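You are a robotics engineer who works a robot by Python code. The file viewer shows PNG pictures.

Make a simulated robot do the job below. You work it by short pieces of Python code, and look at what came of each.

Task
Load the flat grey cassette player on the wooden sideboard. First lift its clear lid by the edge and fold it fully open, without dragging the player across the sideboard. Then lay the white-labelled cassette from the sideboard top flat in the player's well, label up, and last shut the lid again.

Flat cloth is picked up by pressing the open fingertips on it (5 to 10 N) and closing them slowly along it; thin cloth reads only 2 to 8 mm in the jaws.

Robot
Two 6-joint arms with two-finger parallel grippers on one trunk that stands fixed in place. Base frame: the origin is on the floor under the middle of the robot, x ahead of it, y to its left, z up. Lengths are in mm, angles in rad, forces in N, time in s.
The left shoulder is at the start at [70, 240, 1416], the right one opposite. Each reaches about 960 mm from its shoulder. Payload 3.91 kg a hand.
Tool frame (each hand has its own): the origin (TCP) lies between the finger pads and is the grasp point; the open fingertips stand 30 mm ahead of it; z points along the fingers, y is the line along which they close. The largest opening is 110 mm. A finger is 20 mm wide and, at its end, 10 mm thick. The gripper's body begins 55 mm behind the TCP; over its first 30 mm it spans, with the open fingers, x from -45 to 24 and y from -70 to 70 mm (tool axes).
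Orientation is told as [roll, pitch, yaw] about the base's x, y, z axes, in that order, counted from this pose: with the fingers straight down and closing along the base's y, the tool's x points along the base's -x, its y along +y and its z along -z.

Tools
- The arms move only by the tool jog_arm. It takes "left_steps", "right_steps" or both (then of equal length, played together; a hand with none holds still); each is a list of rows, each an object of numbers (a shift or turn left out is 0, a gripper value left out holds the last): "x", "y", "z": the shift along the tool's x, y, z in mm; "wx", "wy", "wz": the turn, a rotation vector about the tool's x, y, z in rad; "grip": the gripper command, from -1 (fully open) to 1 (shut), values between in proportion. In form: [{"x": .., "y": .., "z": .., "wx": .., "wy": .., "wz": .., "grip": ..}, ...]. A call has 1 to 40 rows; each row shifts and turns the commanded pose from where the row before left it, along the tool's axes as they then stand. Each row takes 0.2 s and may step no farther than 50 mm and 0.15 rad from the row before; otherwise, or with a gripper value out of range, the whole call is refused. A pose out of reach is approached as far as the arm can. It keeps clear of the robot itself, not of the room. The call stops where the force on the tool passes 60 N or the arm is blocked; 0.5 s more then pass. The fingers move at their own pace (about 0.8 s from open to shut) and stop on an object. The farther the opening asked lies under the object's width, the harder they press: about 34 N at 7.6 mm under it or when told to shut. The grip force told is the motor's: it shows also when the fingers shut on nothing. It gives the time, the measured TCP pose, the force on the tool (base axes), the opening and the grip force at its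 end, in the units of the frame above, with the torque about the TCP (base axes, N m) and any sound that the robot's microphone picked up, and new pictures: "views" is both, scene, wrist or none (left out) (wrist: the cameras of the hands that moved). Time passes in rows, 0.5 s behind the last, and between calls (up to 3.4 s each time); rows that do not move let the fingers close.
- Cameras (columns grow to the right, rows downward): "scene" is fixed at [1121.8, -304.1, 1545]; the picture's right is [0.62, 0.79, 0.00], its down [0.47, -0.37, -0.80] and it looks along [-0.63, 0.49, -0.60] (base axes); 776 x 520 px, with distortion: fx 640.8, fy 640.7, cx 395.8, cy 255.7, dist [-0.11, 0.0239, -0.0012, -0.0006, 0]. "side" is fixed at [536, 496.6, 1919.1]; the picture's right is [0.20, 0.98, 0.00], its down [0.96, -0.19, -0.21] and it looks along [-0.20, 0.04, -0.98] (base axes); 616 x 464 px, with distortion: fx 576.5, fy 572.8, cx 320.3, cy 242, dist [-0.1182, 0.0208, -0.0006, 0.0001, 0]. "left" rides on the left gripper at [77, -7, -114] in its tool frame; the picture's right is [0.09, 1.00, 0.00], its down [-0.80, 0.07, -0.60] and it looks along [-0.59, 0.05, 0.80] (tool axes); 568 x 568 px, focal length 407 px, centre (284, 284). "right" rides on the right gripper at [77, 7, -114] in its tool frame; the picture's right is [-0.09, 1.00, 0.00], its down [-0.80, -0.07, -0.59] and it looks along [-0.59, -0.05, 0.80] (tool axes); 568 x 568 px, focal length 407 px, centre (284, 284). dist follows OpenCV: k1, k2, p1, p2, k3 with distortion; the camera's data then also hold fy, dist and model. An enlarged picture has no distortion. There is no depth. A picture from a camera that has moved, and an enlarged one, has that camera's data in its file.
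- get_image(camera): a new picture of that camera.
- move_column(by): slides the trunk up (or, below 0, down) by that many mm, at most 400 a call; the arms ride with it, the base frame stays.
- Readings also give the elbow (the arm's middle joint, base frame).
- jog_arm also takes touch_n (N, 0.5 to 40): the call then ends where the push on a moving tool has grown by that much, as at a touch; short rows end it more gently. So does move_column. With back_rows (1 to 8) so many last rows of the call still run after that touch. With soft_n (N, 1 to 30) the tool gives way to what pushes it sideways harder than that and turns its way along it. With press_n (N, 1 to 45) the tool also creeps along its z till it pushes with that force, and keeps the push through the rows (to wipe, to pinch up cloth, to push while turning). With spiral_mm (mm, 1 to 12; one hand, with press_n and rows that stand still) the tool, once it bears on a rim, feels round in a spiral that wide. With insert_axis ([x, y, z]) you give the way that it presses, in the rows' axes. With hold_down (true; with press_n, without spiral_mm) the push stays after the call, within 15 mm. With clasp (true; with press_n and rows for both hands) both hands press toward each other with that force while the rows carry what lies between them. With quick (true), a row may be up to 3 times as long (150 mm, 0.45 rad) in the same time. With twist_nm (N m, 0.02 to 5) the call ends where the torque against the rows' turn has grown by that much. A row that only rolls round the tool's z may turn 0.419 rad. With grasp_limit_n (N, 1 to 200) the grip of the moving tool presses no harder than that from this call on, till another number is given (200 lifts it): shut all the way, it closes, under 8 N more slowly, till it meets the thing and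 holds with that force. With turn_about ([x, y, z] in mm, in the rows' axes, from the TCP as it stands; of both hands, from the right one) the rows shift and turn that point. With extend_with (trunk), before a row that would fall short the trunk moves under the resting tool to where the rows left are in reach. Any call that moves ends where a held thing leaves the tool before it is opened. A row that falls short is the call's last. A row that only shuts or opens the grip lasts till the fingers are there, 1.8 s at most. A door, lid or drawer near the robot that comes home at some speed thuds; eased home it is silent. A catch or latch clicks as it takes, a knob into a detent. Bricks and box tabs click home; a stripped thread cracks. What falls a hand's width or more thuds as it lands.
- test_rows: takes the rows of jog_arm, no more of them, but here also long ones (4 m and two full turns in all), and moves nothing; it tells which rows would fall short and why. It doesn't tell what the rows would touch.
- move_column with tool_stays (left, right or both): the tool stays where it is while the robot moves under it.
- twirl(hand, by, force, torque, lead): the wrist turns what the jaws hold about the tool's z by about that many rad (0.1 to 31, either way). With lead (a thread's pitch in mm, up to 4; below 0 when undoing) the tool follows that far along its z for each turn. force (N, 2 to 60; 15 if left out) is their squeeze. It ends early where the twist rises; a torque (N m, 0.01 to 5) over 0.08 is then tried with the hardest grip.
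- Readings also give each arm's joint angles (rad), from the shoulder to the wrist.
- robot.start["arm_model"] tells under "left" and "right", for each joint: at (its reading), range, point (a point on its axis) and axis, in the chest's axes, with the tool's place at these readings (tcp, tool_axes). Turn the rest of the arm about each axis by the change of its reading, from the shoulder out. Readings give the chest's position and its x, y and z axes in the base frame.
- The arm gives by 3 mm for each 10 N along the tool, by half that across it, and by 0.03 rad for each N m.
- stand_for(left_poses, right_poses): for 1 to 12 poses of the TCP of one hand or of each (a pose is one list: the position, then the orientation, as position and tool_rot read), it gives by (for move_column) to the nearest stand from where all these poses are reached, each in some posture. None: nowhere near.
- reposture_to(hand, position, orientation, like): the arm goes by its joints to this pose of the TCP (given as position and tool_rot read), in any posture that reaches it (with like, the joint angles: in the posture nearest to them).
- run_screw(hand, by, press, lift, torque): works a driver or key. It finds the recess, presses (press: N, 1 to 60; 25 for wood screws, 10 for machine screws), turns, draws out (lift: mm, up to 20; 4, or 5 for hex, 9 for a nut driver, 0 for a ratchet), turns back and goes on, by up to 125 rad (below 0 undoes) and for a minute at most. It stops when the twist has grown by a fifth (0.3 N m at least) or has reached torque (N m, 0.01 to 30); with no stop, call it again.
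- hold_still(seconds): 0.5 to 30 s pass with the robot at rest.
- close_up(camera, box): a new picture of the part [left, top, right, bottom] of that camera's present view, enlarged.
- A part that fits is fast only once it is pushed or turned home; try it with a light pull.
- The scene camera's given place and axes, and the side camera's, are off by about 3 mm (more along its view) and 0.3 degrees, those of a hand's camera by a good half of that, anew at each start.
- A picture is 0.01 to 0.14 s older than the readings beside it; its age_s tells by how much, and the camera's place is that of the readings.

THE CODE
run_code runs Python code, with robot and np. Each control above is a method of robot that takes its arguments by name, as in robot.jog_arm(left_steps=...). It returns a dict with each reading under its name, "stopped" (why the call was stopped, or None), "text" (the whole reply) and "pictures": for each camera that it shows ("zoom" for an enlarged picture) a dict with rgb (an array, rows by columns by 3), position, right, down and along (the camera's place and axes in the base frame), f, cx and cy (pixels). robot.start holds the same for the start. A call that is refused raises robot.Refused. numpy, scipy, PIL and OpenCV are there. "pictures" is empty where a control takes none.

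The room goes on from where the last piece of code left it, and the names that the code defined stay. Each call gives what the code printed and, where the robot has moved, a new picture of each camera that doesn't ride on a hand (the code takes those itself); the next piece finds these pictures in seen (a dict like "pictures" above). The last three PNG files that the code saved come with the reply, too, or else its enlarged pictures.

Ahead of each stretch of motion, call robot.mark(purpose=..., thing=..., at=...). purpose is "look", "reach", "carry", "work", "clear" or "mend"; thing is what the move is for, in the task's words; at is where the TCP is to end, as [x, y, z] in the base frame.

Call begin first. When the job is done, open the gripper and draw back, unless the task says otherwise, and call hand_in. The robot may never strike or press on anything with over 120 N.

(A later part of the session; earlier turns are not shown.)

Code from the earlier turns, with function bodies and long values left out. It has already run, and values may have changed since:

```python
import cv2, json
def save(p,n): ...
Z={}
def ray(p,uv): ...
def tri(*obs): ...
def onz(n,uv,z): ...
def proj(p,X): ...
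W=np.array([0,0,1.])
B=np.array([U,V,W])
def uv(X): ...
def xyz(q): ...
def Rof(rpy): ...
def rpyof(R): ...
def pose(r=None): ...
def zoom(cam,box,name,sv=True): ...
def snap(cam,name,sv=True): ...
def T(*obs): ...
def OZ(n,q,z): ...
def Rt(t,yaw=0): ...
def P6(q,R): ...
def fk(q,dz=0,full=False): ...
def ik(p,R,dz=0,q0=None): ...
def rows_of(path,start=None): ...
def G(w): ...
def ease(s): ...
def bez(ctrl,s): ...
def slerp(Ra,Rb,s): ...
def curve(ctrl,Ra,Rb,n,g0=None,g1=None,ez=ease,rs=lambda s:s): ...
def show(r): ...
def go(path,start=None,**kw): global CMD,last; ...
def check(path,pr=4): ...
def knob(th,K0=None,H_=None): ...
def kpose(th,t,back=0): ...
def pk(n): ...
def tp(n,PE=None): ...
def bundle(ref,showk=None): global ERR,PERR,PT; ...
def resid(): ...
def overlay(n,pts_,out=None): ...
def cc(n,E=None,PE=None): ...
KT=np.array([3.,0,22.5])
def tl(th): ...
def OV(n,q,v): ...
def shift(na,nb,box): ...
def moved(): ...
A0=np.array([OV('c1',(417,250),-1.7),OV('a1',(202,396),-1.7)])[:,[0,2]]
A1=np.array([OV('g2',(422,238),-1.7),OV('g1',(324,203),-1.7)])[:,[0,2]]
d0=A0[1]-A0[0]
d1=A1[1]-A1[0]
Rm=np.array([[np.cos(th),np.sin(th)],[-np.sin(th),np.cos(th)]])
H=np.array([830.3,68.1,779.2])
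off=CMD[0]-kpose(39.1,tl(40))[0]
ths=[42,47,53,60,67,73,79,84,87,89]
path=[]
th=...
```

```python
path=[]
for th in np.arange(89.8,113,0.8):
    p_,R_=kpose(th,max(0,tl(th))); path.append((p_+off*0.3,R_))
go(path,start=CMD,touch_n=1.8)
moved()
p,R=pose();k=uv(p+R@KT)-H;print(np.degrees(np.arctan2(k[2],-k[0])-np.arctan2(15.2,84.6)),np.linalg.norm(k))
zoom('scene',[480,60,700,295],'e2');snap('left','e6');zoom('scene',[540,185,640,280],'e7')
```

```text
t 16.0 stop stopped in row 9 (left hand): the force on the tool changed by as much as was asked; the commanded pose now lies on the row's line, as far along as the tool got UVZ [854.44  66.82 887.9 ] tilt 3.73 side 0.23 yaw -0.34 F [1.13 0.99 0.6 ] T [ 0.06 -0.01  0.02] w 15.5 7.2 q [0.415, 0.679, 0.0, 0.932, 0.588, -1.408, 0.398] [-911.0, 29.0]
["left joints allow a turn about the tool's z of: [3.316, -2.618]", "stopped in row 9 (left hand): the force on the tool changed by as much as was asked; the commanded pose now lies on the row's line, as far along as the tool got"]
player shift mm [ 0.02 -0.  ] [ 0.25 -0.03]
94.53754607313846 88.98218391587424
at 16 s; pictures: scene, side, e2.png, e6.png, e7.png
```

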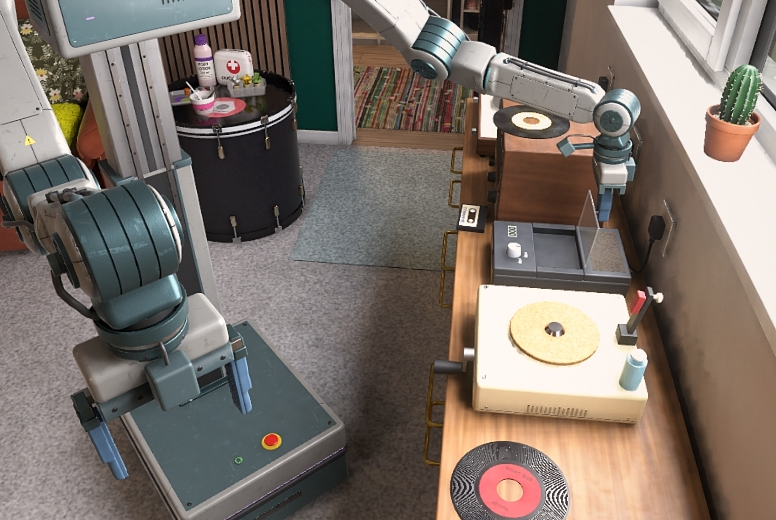

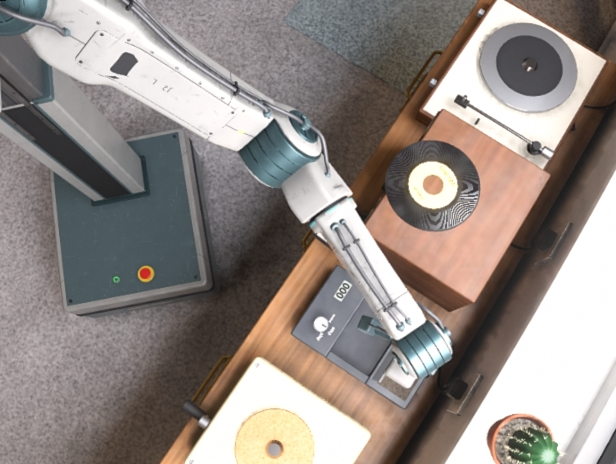

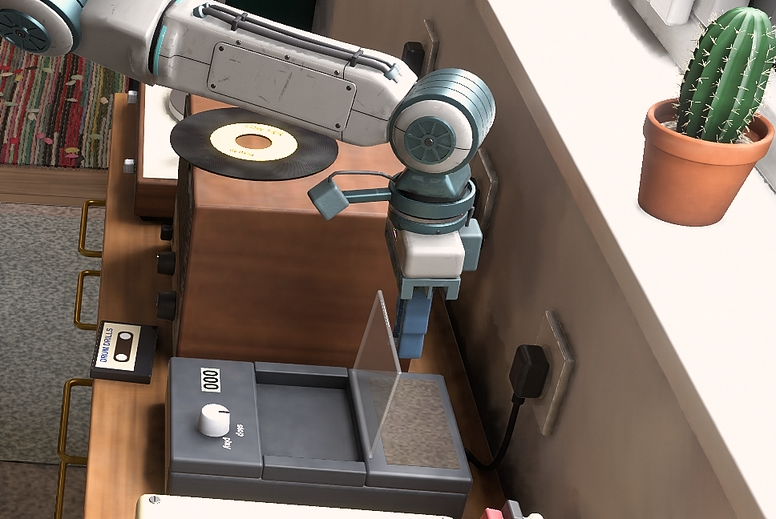

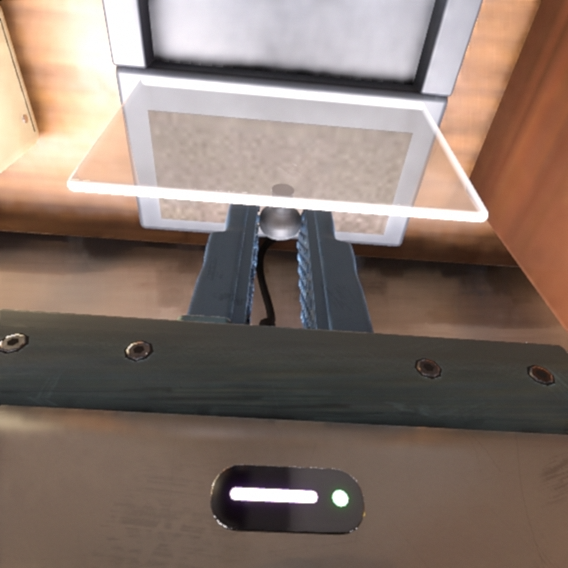

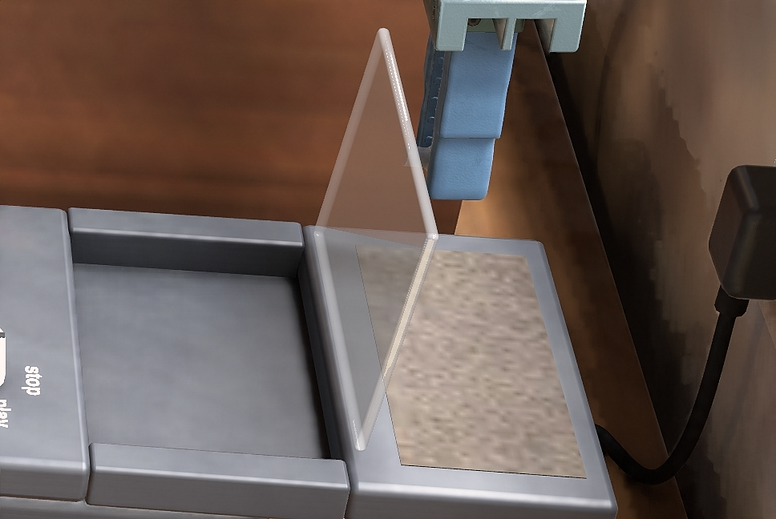

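```python
def lidang(n,q):
    X=OV(n,q,-1.7)-H; return np.degrees(np.arctan2(X[2],-X[0]))+0.3,np.hypot(X[0],X[2])
print(lidang('e5',(405,235)),lidang('e7',(434,237)))
th0=95.0
path=[kpose(th,max(0,tl(th))) for th in np.arange(th0+.8,116,0.8)]
go(path,start=kpose(th0,tl(th0)),touch_n=3)
moved()
p,R=pose();k=uv(p+R@KT)-H;print(np.degrees(np.arctan2(k[2],-k[0])-np.arctan2(15.2,84.6)),np.linalg.norm(k))
zoom('scene',[480,60,700,295],'e2');snap('left','e8');zoom('scene',[540,185,640,280],'e9')
```

```text
(np.float64(88.71749345204138), np.float64(94.63910633536564)) (np.float64(94.60436543623472), np.float64(94.81751290204105))
t 17.2 stop stopped in row 4 (left hand): the force on the tool changed by as much as was asked; the commanded pose now lies on the row's line, as far along as the tool got UVZ [854.94  66.89 887.8 ] tilt 2.92 side 0.23 yaw -0.28 F [-1.63  0.07 -0.4 ] T [-0.01  0.05  0.02] w 15.5 7.6 q [0.428, 0.679, 0.0, 0.913, 0.588, -1.415, 0.389] [-911.0, 29.0]
["left joints allow a turn about the tool's z of: [3.316, -2.618]", "stopped in row 4 (left hand): the force on the tool changed by as much as was asked; the commanded pose now lies on the row's line, as far along as the tool got"]
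player shift mm [ 0.03 -0.01] [ 0.26 -0.02]
94.66100305147921 88.95292898359361
at 17 s; pictures: scene, side, e2.png, e8.png, e9.png
```

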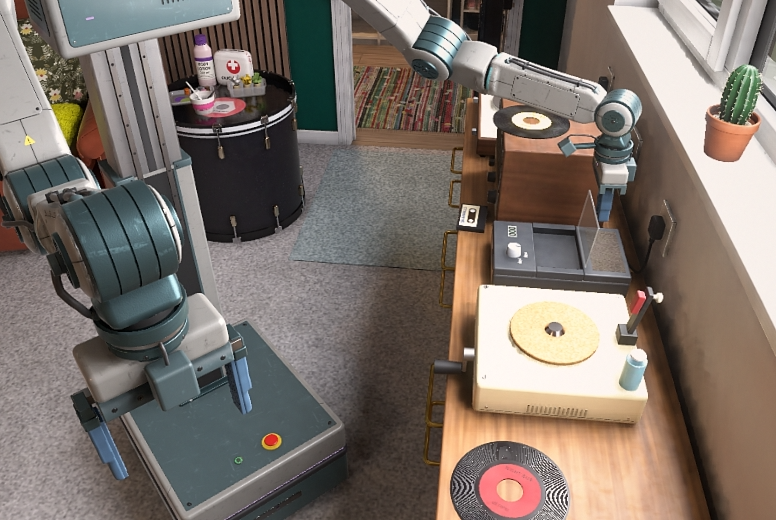

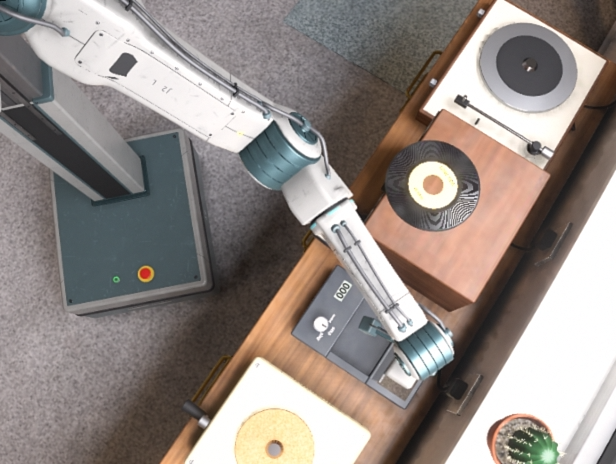

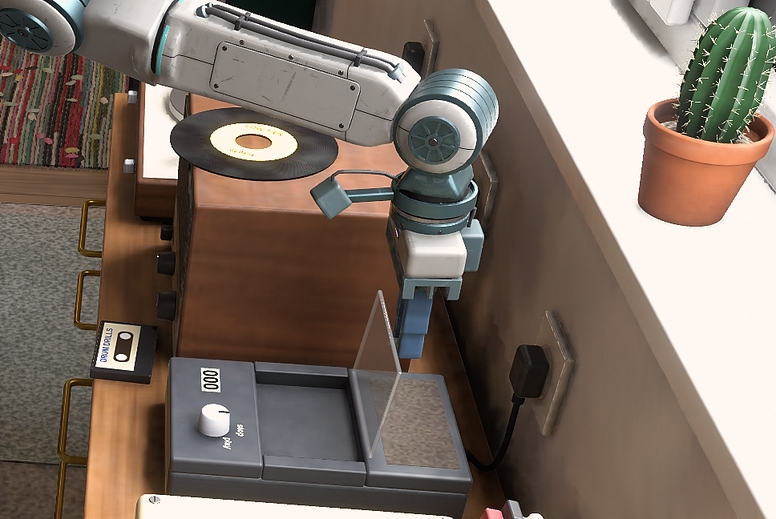

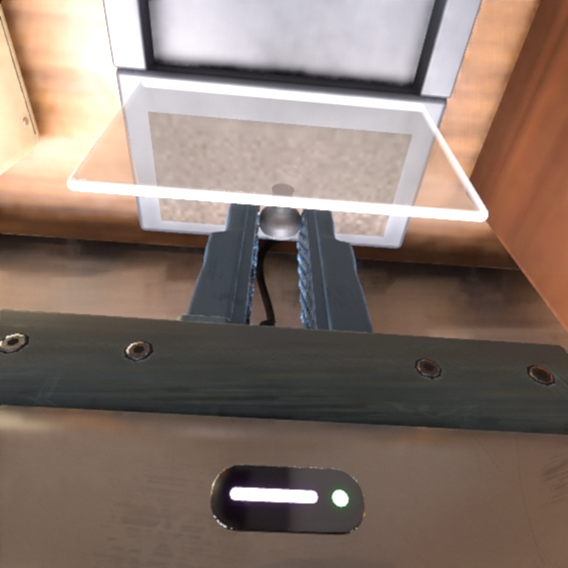

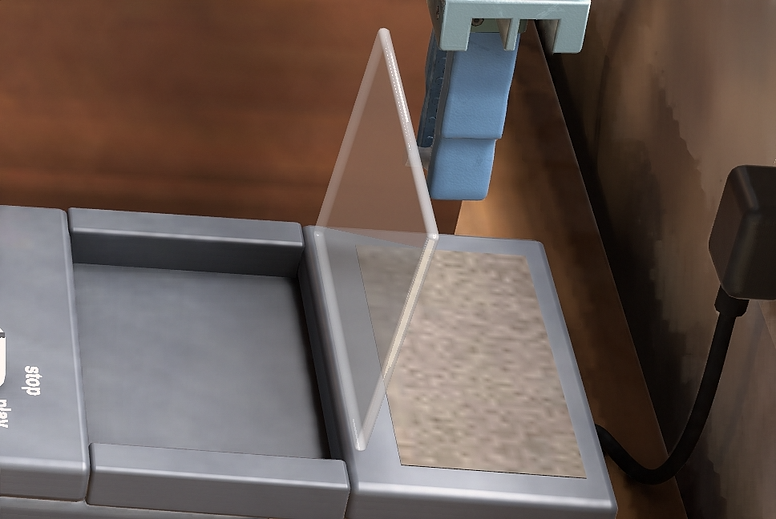

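```python
print(lidang('e9',(434.5,237)))
OPEN=pose()
from scipy.interpolate import CubicSpline,PchipInterpolator
# cassette
h1,h2=uv(PT['h1']),uv(PT['h2']); la=(uv(PT['labFF'])-uv(PT['labFN'])+uv(PT['labBF'])-uv(PT['labBN']))/2
yawc=-np.degrees(np.arctan2(la[0],la[1]));print('yaw',yawc)
cs=[OZ('z2',q,730.3) for q in [(320,58),(156,264),(290,368)]];print(cs,np.linalg.norm(cs[0]-cs[1]),np.linalg.norm(cs[1]-cs[2]),(cs[0]+cs[2])/2)
t_=OZ('a0',(320,357),730.3);print(t_,OV('a0',(318,385),t_[1]))
def box(x,y,z,n=5): return np.array(np.meshgrid(np.linspace(*x,n),np.linspace(*y,n*2),np.linspace(*z,n))).reshape(3,-1).T
def gpts(w,cas=None):
    h=w/2;L=[box((-10,10),(h,h+11),(8,30),3),box((-10,10),(-h-11,-h),(8,30),3),box((-11,11),(h,h+17),(-55,8),4),box((-11,11),(-h-17,-h),(-55,8),4),box((-24,24),(-75,75),(-115,-50)),box((-47,-24),(-22,22),(-110,-55),3),box((-48,48),(-48,48),(-240,-115)),box((60,100),(-27,13),(-135,-95),3)]
    if cas is not None: L.append(cas)
    return np.vstack(L)
OB={'radio':((658,900),(204,490),(718,920)),'rknob':((638,665),(235,280),(745,790)),'record':((638,815),(290,400),(918,925)),'front':((650,733.5),(-17,153),(718,774.5)),'back':((824,919),(-17,153),(718,774.5)),'sideN':((733,825),(-17,-1),(718,774.5)),'sideF':((733,825),(137,153),(718,774.5)),'dial':((675,707),(16,48),(774,796)),'lid':((829,840),(-2,138),(779,875)),'white':((620,890),(-400,-88),(718,800)),'cass':((574,643),(178,283),(718,730.5))}
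def clear(path,w=110,cas=None,skip=()):
    m={}
    for i,e in enumerate(path):
        if len(e)>2 and e[2] is not None: w=(1-e[2])*55
        X=(gpts(w,cas)@e[1].T+e[0])@B.T
        for k,b in OB.items():
            if k in skip: continue
            b=np.array(b);d=np.linalg.norm(np.maximum(0,np.maximum(b[:,0]-X,X-b[:,1])),axis=1).min()
            if k not in m or d<m[k][0]: m[k]=(round(float(d),1),i)
    print(m)
def spline(wps,n,ez=ease):
    # wps rows: U,V,Z,tilt,yaw,width
    wps=np.array(wps,float);d=np.r_[0,np.cumsum(np.linalg.norm(np.diff(wps[:,:3],axis=0),axis=1))];d/=d[-1]
    cs=CubicSpline(d,wps[:,:3],bc_type='natural');ps=PchipInterpolator(d,wps[:,3:]);out=[]
    for i in range(1,n+1):
        s=ez(i/n);o=ps(s);out.append((xyz(cs(s)),Rt(o[0],o[1]),G(o[2]) if len(o)>2 else None))
    return out
def cur(pr=None):
    p,R=pr or pose();z=B@R[:,2];y=B@R[:,1];return list(uv(p))+[np.degrees(np.arctan2(z[0],-z[2])),np.degrees(np.arctan2(-y[0],y[1]))]
Cc=(cs[0]+cs[2])/2
Rc=Rt(10,yawc); tipc=np.array([Cc[0],Cc[1],722.5]); pc=xyz(tipc)-Rc[:,2]*30; pre=uv(pc-Rc[:,2]*32)
wps=[cur()+[32],[852,67,912,3,0,34],[830,68,929,4,0,45],[765,74,912,6,-1,75],[680,96,872,7,-2,105],[617,148,835,8,-3,110],[597,208,808,10,yawc,110],list(pre)+[10,yawc,110]]
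path=spline(wps,18);clear(spline(wps,80));check(path,2);print(uv(pc))
print(robot.test_rows(left_steps=rows_of(path))['text'])
```

```text
(np.float64(94.70314452093065), np.float64(94.84322493768842))
yaw -4.305653653828744
[array([579.54, 282.04, 730.3 ]), array([572.38, 182.6 , 730.3 ]), array([634.92, 177.37, 730.3 ])] 99.69909690223062 62.75599885484822 [607.23 229.7  730.3 ]
[604.72 180.19 730.3 ] [604.84 180.19 719.96]
{'radio': (5.4, 50), 'rknob': (15.8, 58), 'record': (21.5, 78), 'front': (38.9, 54), 'back': (84.3, 0), 'sideN': (85.6, 39), 'sideF': (78.4, 40), 'dial': (34.1, 47), 'lid': (5.6, 7), 'white': (125.7, 38), 'cass': (21.9, 79)}
1 [852.99  66.96 909.72] [ 0.43  0.7   0.    0.96  0.6  -1.46  0.41] 0.0 wrist [ 843.13   66.95 1099.47] elbow [ 510.05  199.84 1137.05]
3 [821.19  68.52 930.71] [ 0.29  0.75  0.    1.2   0.67 -1.51  0.54] 0.0 wrist [ 806.97   68.51 1120.18] elbow [ 490.66  241.17 1132.54]
5 [771.    73.21 915.1 ] [ 0.11  0.77  0.    1.39  0.7  -1.47  0.65] 0.0 wrist [ 751.56   73.51 1104.11] elbow [ 458.98  283.19 1125.25]
7 [716.8   83.16 889.26] [-0.05  0.78  0.    1.53  0.7  -1.4   0.74] 0.0 wrist [ 694.99   83.74 1078.  ] elbow [ 425.73  319.41 1122.42]
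9 [664.69 103.72 863.95] [-0.22  0.79  0.    1.64  0.69 -1.31  0.82] 0.0 wrist [ 640.97  104.61 1052.47] elbow [ 394.28  356.09 1129.39]
11 [623.04 139.12 839.01] [-0.39  0.82  0.    1.69  0.68 -1.18  0.87] 0.0 wrist [ 597.23  140.38 1027.25] elbow [ 369.83  392.53 1148.61]
13 [601.67 184.27 821.52] [-0.54  0.88  0.    1.69  0.68 -1.01  0.89] 0.0 wrist [ 570.79  186.37 1008.99] elbow [ 359.85  424.17 1179.21]
15 [596.41 216.27 800.37] [-0.59  0.88  0.    1.63  0.69 -0.9   0.85] 0.0 wrist [563.54 218.73 987.49] elbow [ 352.1   432.83 1186.15]
17 [596.49 230.51 783.56] [-0.58  0.85  0.    1.57  0.7  -0.86  0.8 ] 0.0 wrist [563.63 232.97 970.68] elbow [ 345.67  430.4  1179.32]
[602.03 230.1  752.04]
every row is in reach
at 17 s; pictures: scene, side
```

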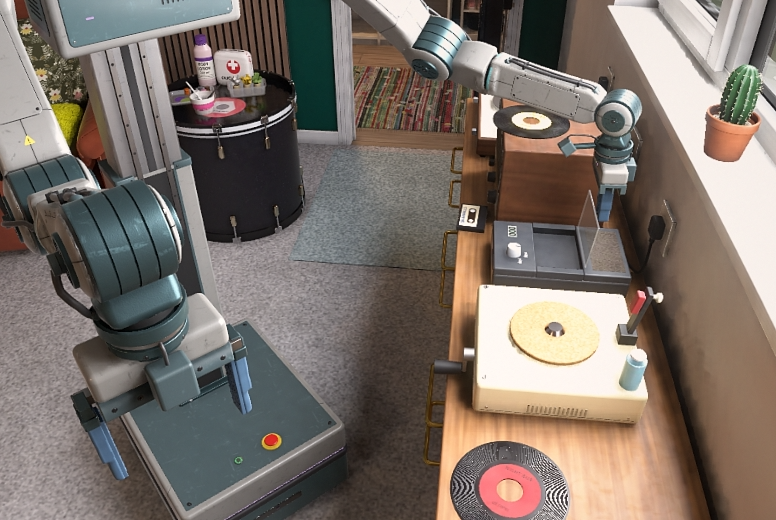

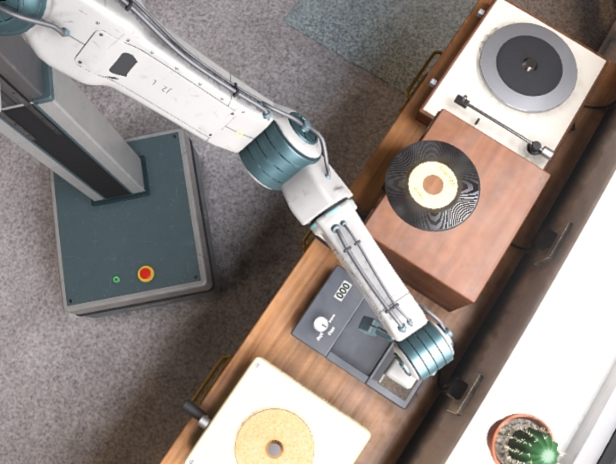

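```python
wps=[cur()+[32],[855,67,913,3,0,34],[832,67,933,4,0,45],[765,68,916,6,-1,70],[670,80,872,7,-2,100],[603,135,835,8,-3,110],[593,205,808,10,yawc,110],list(pre)+[10,yawc,110]]
clear(spline(wps,80))
path=spline(wps,19); check(path,5)
robot.mark(purpose='clear',thing='clear lid',at=[float(v) for v in xyz([832,67,933])])
st=pose()
last=robot.jog_arm(left_steps=[{'grip':G(32)}]);show(last)
assert last['left_gripper_width']>27
robot.mark(purpose='reach',thing='white-labelled cassette',at=[float(v) for v in pc])
go(path,start=st)
snap('left','h0');zoom('scene',[425,150,545,250],'h1');zoom('scene',[540,185,640,280],'h2')
```

```text
{'radio': (23.2, 79), 'rknob': (22.8, 79), 'record': (21.6, 79), 'front': (44.6, 76), 'back': (84.4, 0), 'sideN': (85.6, 38), 'sideF': (82.5, 39), 'dial': (39.8, 45), 'lid': (6.1, 0), 'white': (114.6, 40), 'cass': (21.9, 79)}
4 [803.82  67.28 933.24] [ 0.23  0.76  0.    1.28  0.69 -1.52  0.59] 0.0 wrist [ 787.44   67.35 1122.54] elbow [ 480.86  256.99 1130.58]
9 [667.07  81.08 870.61] [-0.17  0.75  0.    1.64  0.65 -1.37  0.81] 0.0 wrist [ 643.85   81.88 1059.19] elbow [ 394.99  336.8  1114.86]
14 [592.58 183.07 819.48] [-0.55  0.86  0.    1.71  0.66 -1.01  0.91] 0.0 wrist [ 561.06  185.28 1006.84] elbow [ 353.86  425.79 1177.82]
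18 [596.49 230.51 783.56] [-0.58  0.85  0.    1.57  0.7  -0.86  0.8 ] 0.0 wrist [563.63 232.97 970.68] elbow [ 345.67  430.4  1179.32]
t 18.0 stop None UVZ [855.37  68.86 887.2 ] tilt 2.92 side 0.23 yaw -0.40 F [ 0.56 -0.99 -0.2 ] T [-0.01 -0.01 -0.01] w 31.5 0.1 q [0.429, 0.677, 0.0, 0.911, 0.588, -1.415, 0.387] [-911.0, 29.0]
["left joints allow a turn about the tool's z of: [3.316, -2.618]"]
t 22.3 stop None UVZ [595.44 231.67 781.  ] tilt 9.76 side -0.17 yaw -4.28 F [-0.07  0.35 -0.8 ] T [ 0.01  0.04 -0.01] w 108.3 0.0 q [-0.592, 0.857, 0.0, 1.576, 0.707, -0.855, 0.808] [-911.0, 29.0]
["left joints allow a turn about the tool's z of: [3.665, -2.094]"]
at 22 s; pictures: scene, side, h0.png, h1.png, h2.png
```

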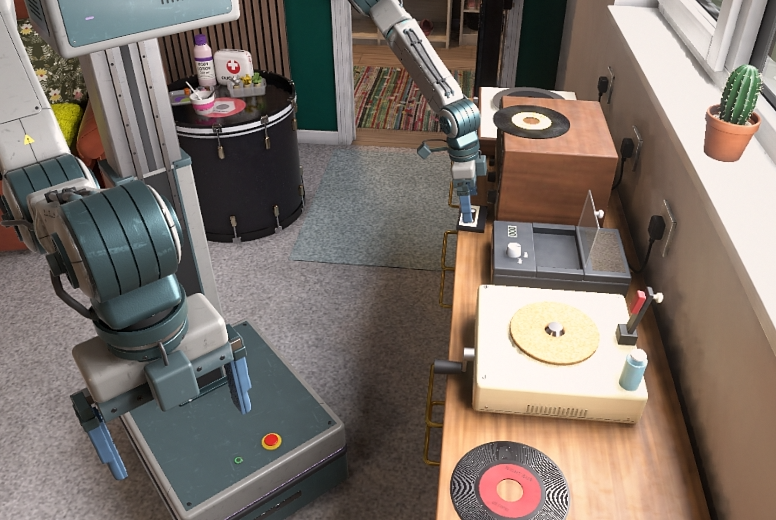

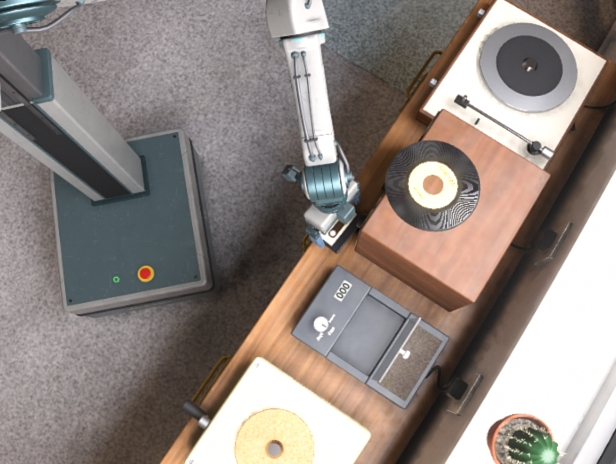

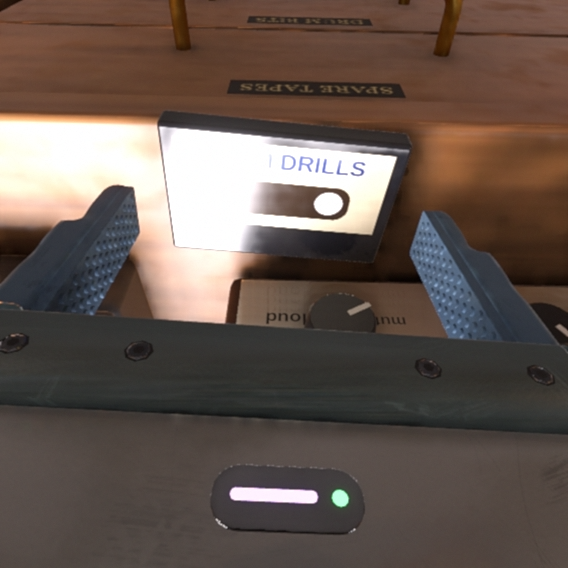

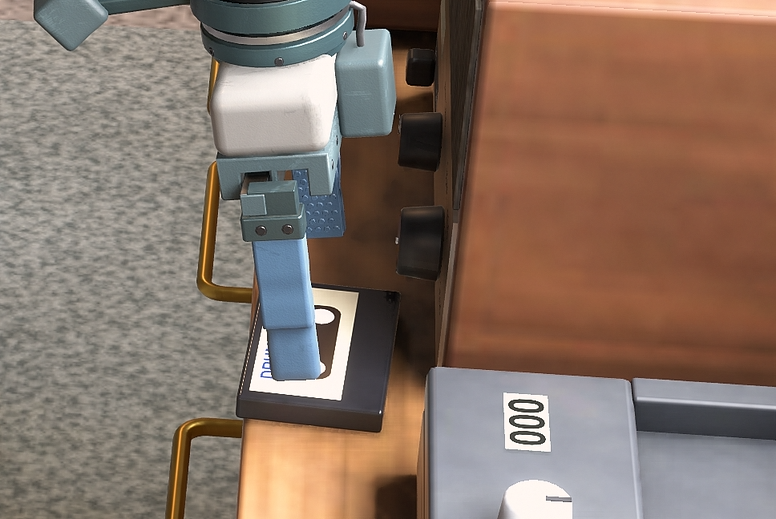

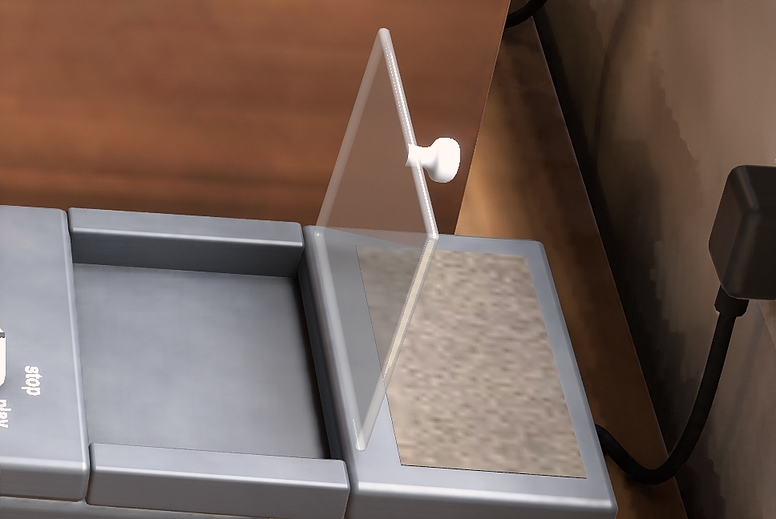

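```python
zoom('left',[130,60,440,370],'h3')
p,R=pose()
for k,q in (('h1',(328,203)),('labFF',(397,156)),('labBF',(373,235))): print(k,OZ('h0',q,730.4),uv(PT[k]),proj(cc('h0'),PT[k]))
cn=[OZ('h0',q,730.3) for q in [(158,124),(410,149),(374,263),(174,246)]];print(np.array(cn),np.mean(cn,0))
fp=[p+R@np.array([x,y,30]) for x in (-10,10) for y in (-56,56)]
overlay('h1',fp,'h1o');overlay('h3',fp+[PT[k] for k in ('h1','h2','labFF','labBF')])
print(uv(fp[1]),OV('h1',(344,235),uv(fp[1])[1]))
```

```text
h1 [606.03 252.08 730.4 ] [606.41 251.75 730.61] [327.21 203.98]
labFF [582.95 277.5  730.4 ] [583.38 276.77 730.21] [394.85 156.7 ]
labBF [623.52 274.82 730.4 ] [622.97 273.49 730.48] [370.39 234.14]
[[571.78 184.44 730.3 ]
 [579.91 281.98 730.3 ]
 [641.62 278.4  730.3 ]
 [633.07 179.25 730.3 ]] [606.6  231.02 730.3 ]
[614.52 286.32 752.97] [614.47 286.32 752.8 ]
at 22 s; pictures: h1o.png, h3.png
```

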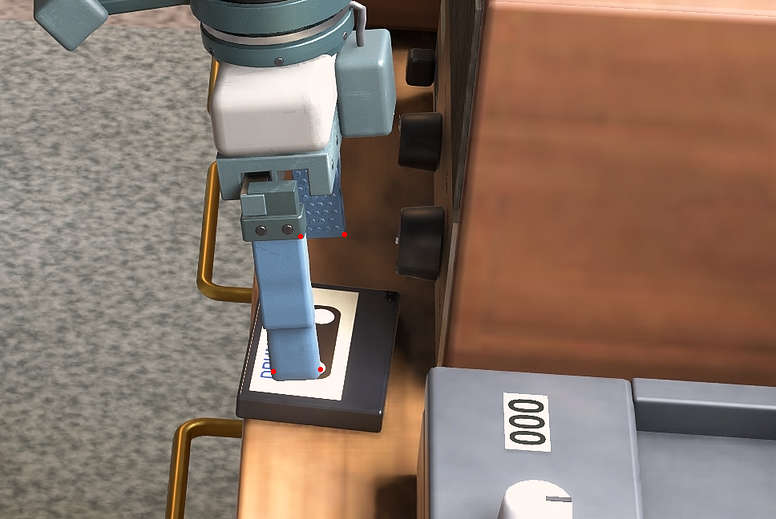

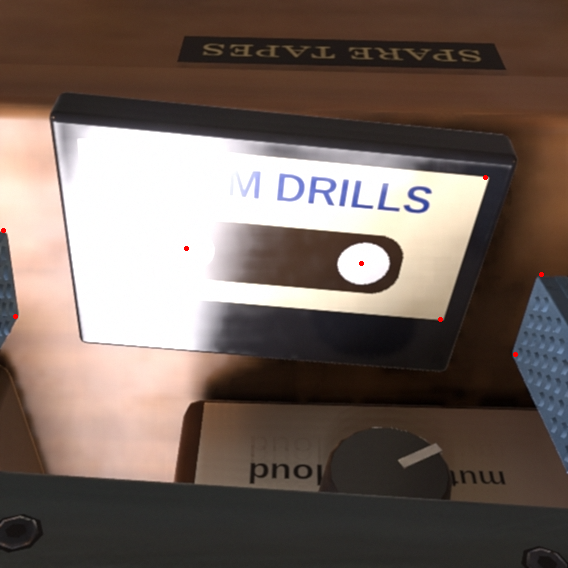

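```python
Rc=Rt(10,-4.4); pc=xyz([607,230.5,722.8])-Rc[:,2]*30
p,R=pose()
go(curve([p,pc],R,Rc,6),touch_n=4)
if not last['stopped']:
    last=robot.jog_arm(left_steps=[{'grip':1}],grasp_limit_n=18);show(last)
snap('left','i0');zoom('scene',[435,180,525,250],'i1')
```

```text
t 24.0 stop None UVZ [602.22 231.23 753.7 ] tilt 10.22 side -0.11 yaw -4.27 F [ 0.99 -0.14 -0.6 ] T [0.01 0.01 0.  ] w 108.3 0.1 q [-0.515, 0.78, 0.0, 1.473, 0.682, -0.845, 0.717] [-911.0, 29.0]
["left joints allow a turn about the tool's z of: [3.665, -2.269]"]
t 25.4 stop None UVZ [603.28 229.89 754.2 ] tilt 10.11 side -0.11 yaw -4.27 F [ 0.21 -0.64  0.9 ] T [ 0.01 -0.    0.01] w 99.3 15.9 q [-0.513, 0.778, 0.0, 1.47, 0.684, -0.846, 0.714] [-911.0, 29.0]
["left joints allow a turn about the tool's z of: [3.665, -2.269]"]
at 25 s; pictures: scene, side, i0.png, i1.png
```

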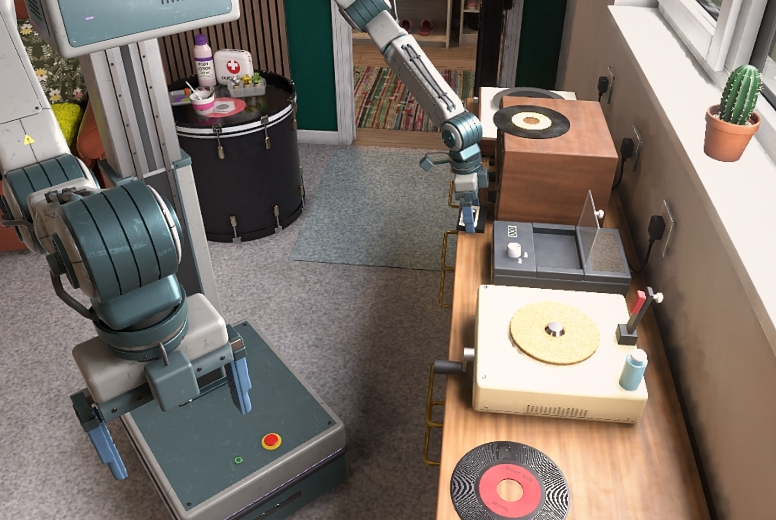

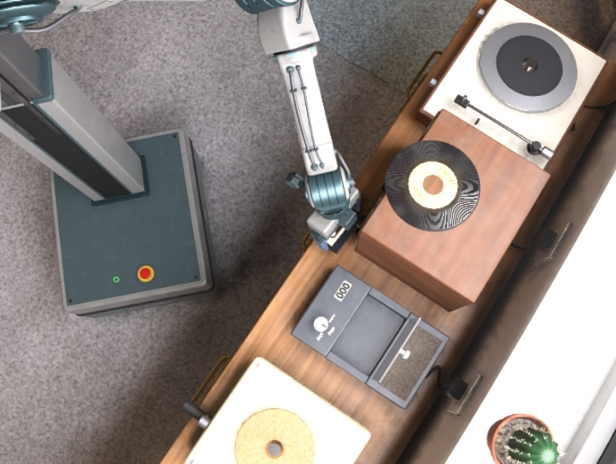

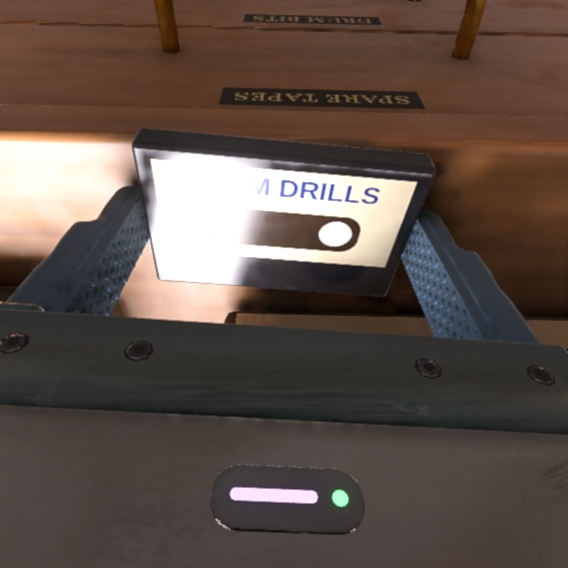

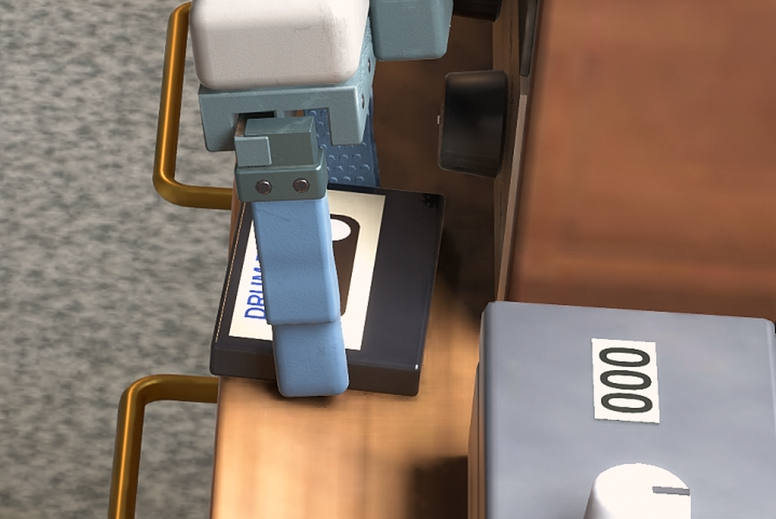

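```python
CT=Rc.T@(xyz([607,230.5,724.4])-pc); Rrel=Rc.T@Rt(0,-4.4)
cas=box((-32,32),(-50,50),(-6,6),6)@Rrel.T+CT
Rp=Rt(10,0); pp=xyz([779,68,758.5+5.9])-Rp@CT; print(uv(pp)); u=uv(pp)
wps=[cur(CMD),[596,229,764,10,-4.4],[586,212,795,10,-4.4],[588,160,830,10,-3],[625,100,853,10,-1.5],[700,71,858,10,0],[760,68,848,10,0],[u[0],u[1],u[2]+26,10,0]]
clear(spline(wps,80),w=100,cas=cas,skip=('cass',))
path=spline(wps,20);check(path,4)
print(robot.test_rows(left_steps=rows_of(path,CMD))['text'])
```

```text
[773.79  68.   792.34]
{'radio': (15.8, 0), 'rknob': (2.4, 7), 'record': (20.7, 2), 'front': (16.7, 79), 'back': (16.3, 79), 'sideN': (14.9, 79), 'sideF': (14.9, 79), 'dial': (25.2, 42), 'lid': (18.0, 79), 'white': (89.4, 79)}
3 [586.62 214.39 792.18] [-0.59  0.84  0.    1.63  0.66 -0.9   0.85] 0.0 wrist [553.76 216.9  979.3 ] elbow [ 341.97  430.52 1178.12]
7 [593.87 143.1  837.55] [-0.47  0.81  0.    1.77  0.6  -1.13  0.95] 0.0 wrist [ 560.95  144.58 1024.67] elbow [ 351.73  407.53 1155.46]
11 [661.09  79.81 856.78] [-0.19  0.71  0.    1.65  0.57 -1.32  0.85] 0.0 wrist [ 628.13   80.07 1043.91] elbow [ 380.73  334.88 1106.22]
15 [749.88  68.06 854.61] [ 0.05  0.68  0.    1.36  0.57 -1.32  0.67] 0.0 wrist [ 716.92   68.05 1041.73] elbow [ 426.89  274.8  1097.84]
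19 [773.79  68.   818.34] [ 0.14  0.62  0.    1.16  0.53 -1.23  0.58] 0.0 wrist [ 740.84   67.98 1005.47] elbow [ 435.86  241.14 1089.26]
every row is in reach
at 25 s; pictures: scene, side
```

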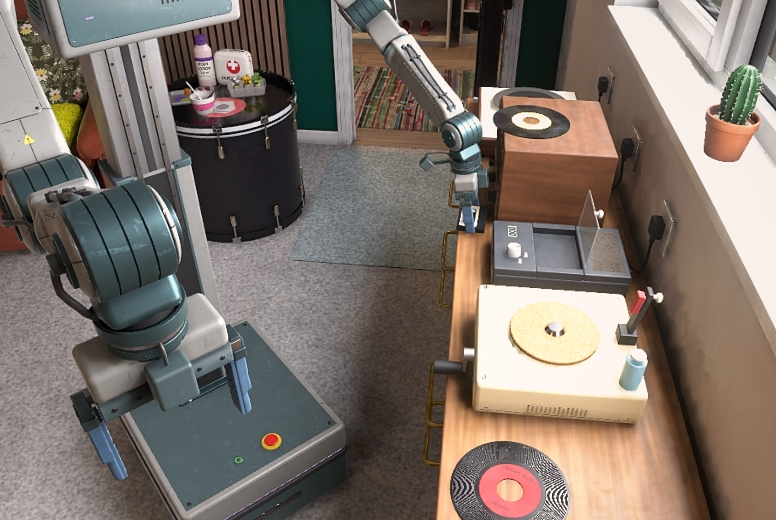

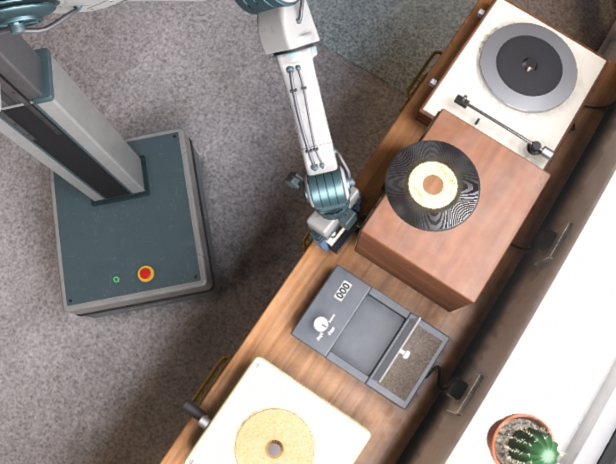

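```python
wps=[cur(CMD),[592,229,761,10,-4.4],[577,210,792,10,-4.4],[584,158,828,10,-3],[625,100,853,10,-1.5],[700,71,858,10,0],[760,68,848,10,0],[u[0],u[1],u[2]+26,10,0]]
clear(spline(wps,80),w=100,cas=cas,skip=('cass',))
path=spline(wps,22);check(path,6)
robot.mark(purpose='carry',thing='white-labelled cassette',at=[float(v) for v in pp])
go(path,start=CMD)
snap('left','j0');zoom('scene',[500,165,630,285],'j1')
```

```text
{'radio': (16.3, 0), 'rknob': (7.8, 6), 'record': (21.5, 0), 'front': (16.7, 79), 'back': (16.3, 79), 'sideN': (14.9, 79), 'sideF': (14.9, 79), 'dial': (25.3, 42), 'lid': (18.0, 79), 'white': (89.4, 79)}
5 [575.9  193.2  807.09] [-0.59  0.84  0.    1.71  0.62 -0.97  0.91] 0.0 wrist [543.02 195.55 994.21] elbow [ 339.99  430.66 1177.29]
11 [636.03  92.18 855.02] [-0.27  0.73  0.    1.71  0.57 -1.29  0.89] 0.0 wrist [ 603.07   92.85 1042.14] elbow [ 368.95  356.8  1116.52]
17 [754.5   68.01 852.29] [ 0.06  0.67  0.    1.34  0.57 -1.31  0.66] 0.0 wrist [ 721.54   67.99 1039.42] elbow [ 429.03  270.74 1097.29]
21 [773.79  68.   818.34] [ 0.14  0.62  0.    1.16  0.53 -1.23  0.58] 0.0 wrist [ 740.84   67.98 1005.47] elbow [ 435.86  241.14 1089.26]
t 30.3 stop None UVZ [774.4   68.09 819.7 ] tilt 10.37 side 0.28 yaw 0.04 F [ 1.2  -0.07 -1.2 ] T [0.   0.01 0.  ] w 99.3 15.9 q [0.127, 0.63, 0.0, 1.192, 0.532, -1.239, 0.59] [-911.0, 29.0]
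["left joints allow a turn about the tool's z of: [3.491, -2.269]"]
at 30 s; pictures: scene, side, j0.png, j1.png
```

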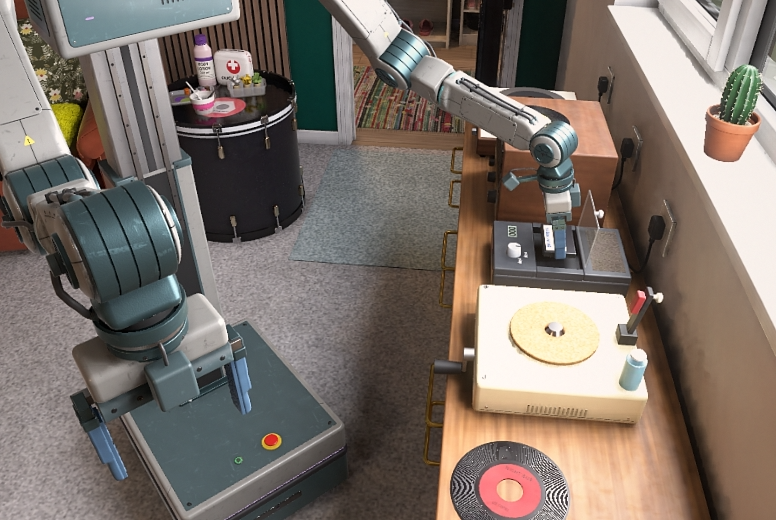

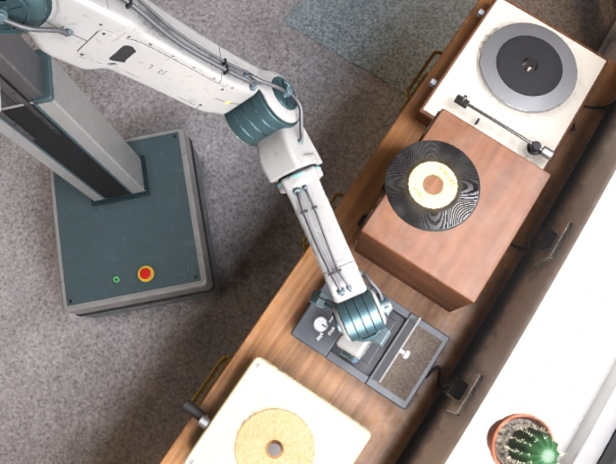

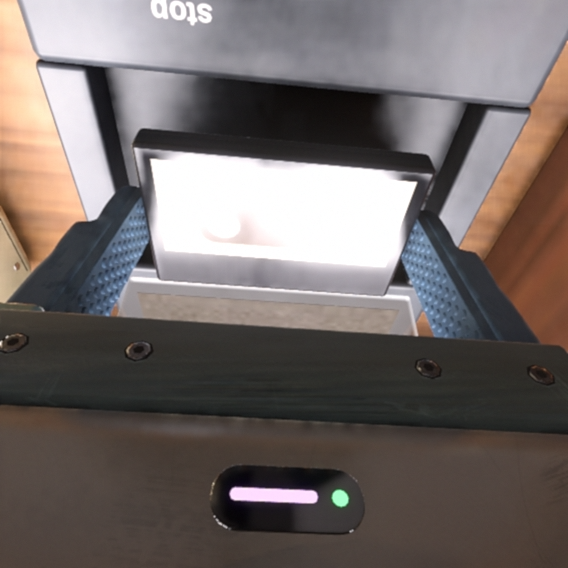

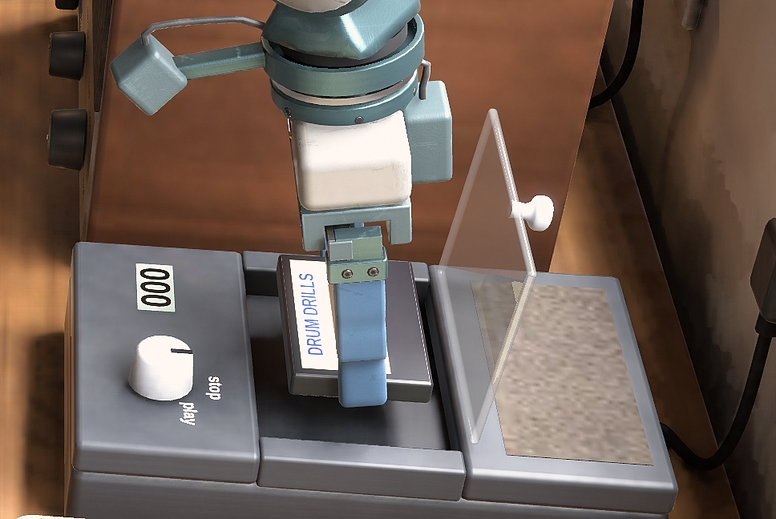

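```python
a_,b_=OZ('j0',(85,66),774.3),OZ('j0',(487,108),774.3);print(a_,b_,(a_+b_)/2)
assert abs((a_+b_)[1]/2-68)<2.5
path=[(pp+W*h,Rp) for h in (23,19,14.5,10.5,7,4.5,3,2,1,0,-1,-2,-3,-4)]
go(path,start=CMD,touch_n=3)
snap('left','j2');zoom('scene',[520,215,600,280],'j3')
```

```text
[734.06  -0.03 774.3 ] [735.33 137.6  774.3 ] [734.7   68.78 774.3 ]
t 33.6 stop stopped in row 14 (left hand): the force on the tool changed by as much as was asked; the commanded pose now lies on the row's line, as far along as the tool got UVZ [774.4   68.37 792.  ] tilt 10.14 side 0.23 yaw 0.03 F [-0.28  0.71  0.7 ] T [-0.04  0.02  0.06] w 99.3 16.2 q [0.152, 0.595, 0.0, 1.103, 0.51, -1.178, 0.553] [-911.0, 29.0]
["left joints allow a turn about the tool's z of: [3.491, -2.443]", "stopped in row 14 (left hand): the force on the tool changed by as much as was asked; the commanded pose now lies on the row's line, as far along as the tool got"]
at 34 s; pictures: scene, side, j2.png, j3.png
```

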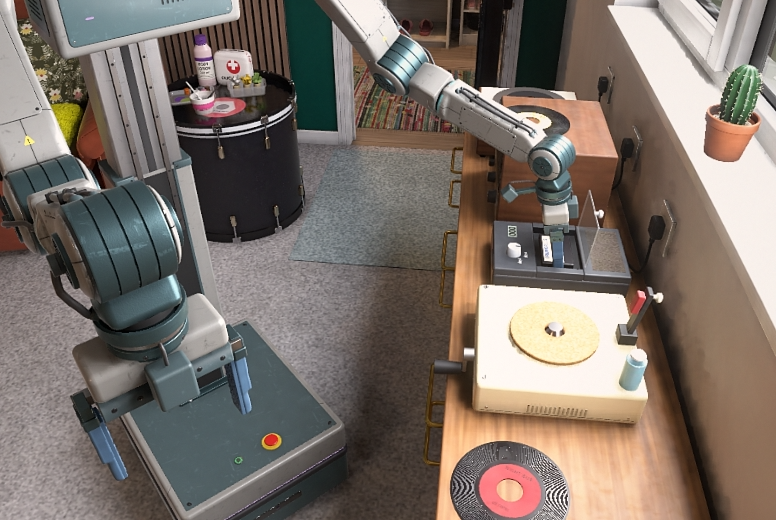

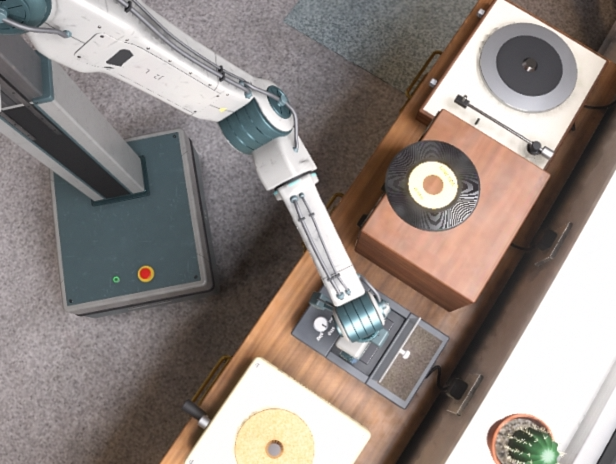

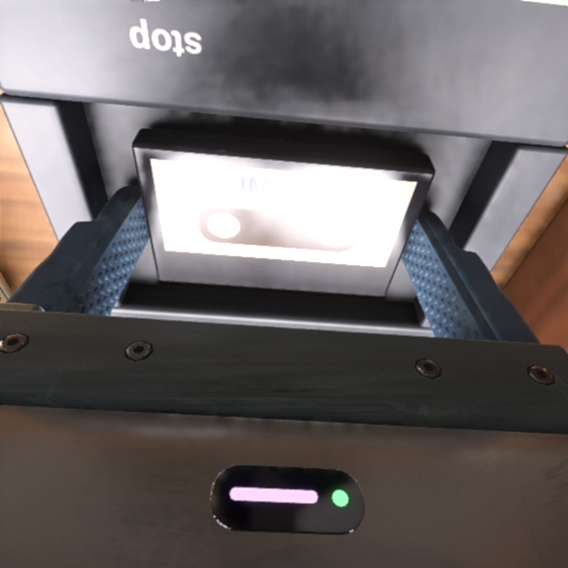

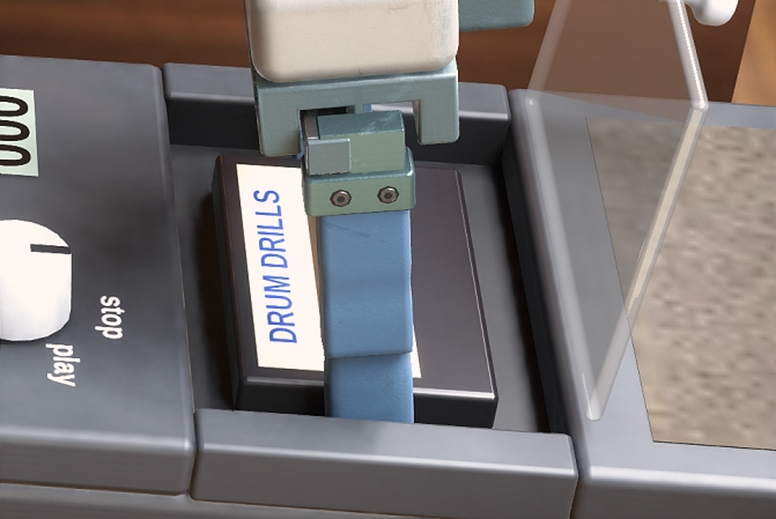

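```python
print('knob open',OV('h2',(446,160),68.1),knob(94.6),uv(kpose(94.6,3.5)[0]))
st=pose()
wps=[cur()+[107],[771,68,818,10,0,107],[771,68,840,10,0,107],[781,68,890,8,0,60],[815,68,927,5.5,0,32],[846,68,928,3.8,0,32],[855,68,912,3.5,0,32]]
clear(spline(wps,80),skip=('cass',))
path=spline(wps,14);check(path,5)
robot.mark(purpose='clear',thing='white-labelled cassette',at=[float(v) for v in xyz([771,68,840])])
last=robot.jog_arm(left_steps=[{'grip':G(107)}]);show(last)
assert last['left_gripper_width']>104
robot.mark(purpose='reach',thing="clear lid's edge",at=[float(v) for v in kpose(94.6,3.5)[0]])
go(path,start=st)
snap('left','k0');zoom('scene',[520,150,640,285],'k1');zoom('left',[190,130,370,310],'k2')
```

```text
knob open [853.4   68.1  860.83] [852.24  68.1  862.31] [853.86  68.1  884.95]
{'radio': (60.6, 0), 'rknob': (128.8, 0), 'record': (146.8, 7), 'front': (32.4, 0), 'back': (34.6, 0), 'sideN': (4.7, 10), 'sideF': (4.1, 0), 'dial': (54.3, 0), 'lid': (9.4, 79), 'white': (85.6, 13)}
4 [772.05  68.02 853.07] [ 0.11  0.67  0.    1.27  0.57 -1.31  0.62] 0.0 wrist [ 739.8    68.   1040.31] elbow [ 439.58  258.73 1099.53]
9 [820.92  68.   929.25] [ 0.28  0.74  0.    1.2   0.66 -1.5   0.54] 0.0 wrist [ 803.82   67.99 1118.48] elbow [ 488.49  242.32 1132.17]
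13 [855.  68. 912.] [ 0.42  0.7   0.    0.97  0.6  -1.46  0.41] 0.0 wrist [ 843.44   67.99 1101.65] elbow [ 510.26  200.76 1138.74]
t 34.5 stop None UVZ [774.62  68.86 791.6 ] tilt 10.03 side 0.23 yaw 0.03 F [-0.28  0.42  0.1 ] T [0.02 0.01 0.03] w 106.8 0.1 q [0.152, 0.595, 0.0, 1.101, 0.51, -1.178, 0.553] [-911.0, 29.0]
["left joints allow a turn about the tool's z of: [3.491, -2.443]"]
t 37.9 stop None UVZ [855.86  67.66 914.1 ] tilt 3.55 side -0.11 yaw -0.02 F [-0.21  0.07  0.7 ] T [0.01 0.01 0.01] w 47.1 0.0 q [0.408, 0.709, 0.0, 0.998, 0.618, -1.468, 0.428] [-911.0, 29.0]
["left joints allow a turn about the tool's z of: [3.316, -2.443]"]
at 38 s; pictures: scene, side, k0.png, k1.png, k2.png
```

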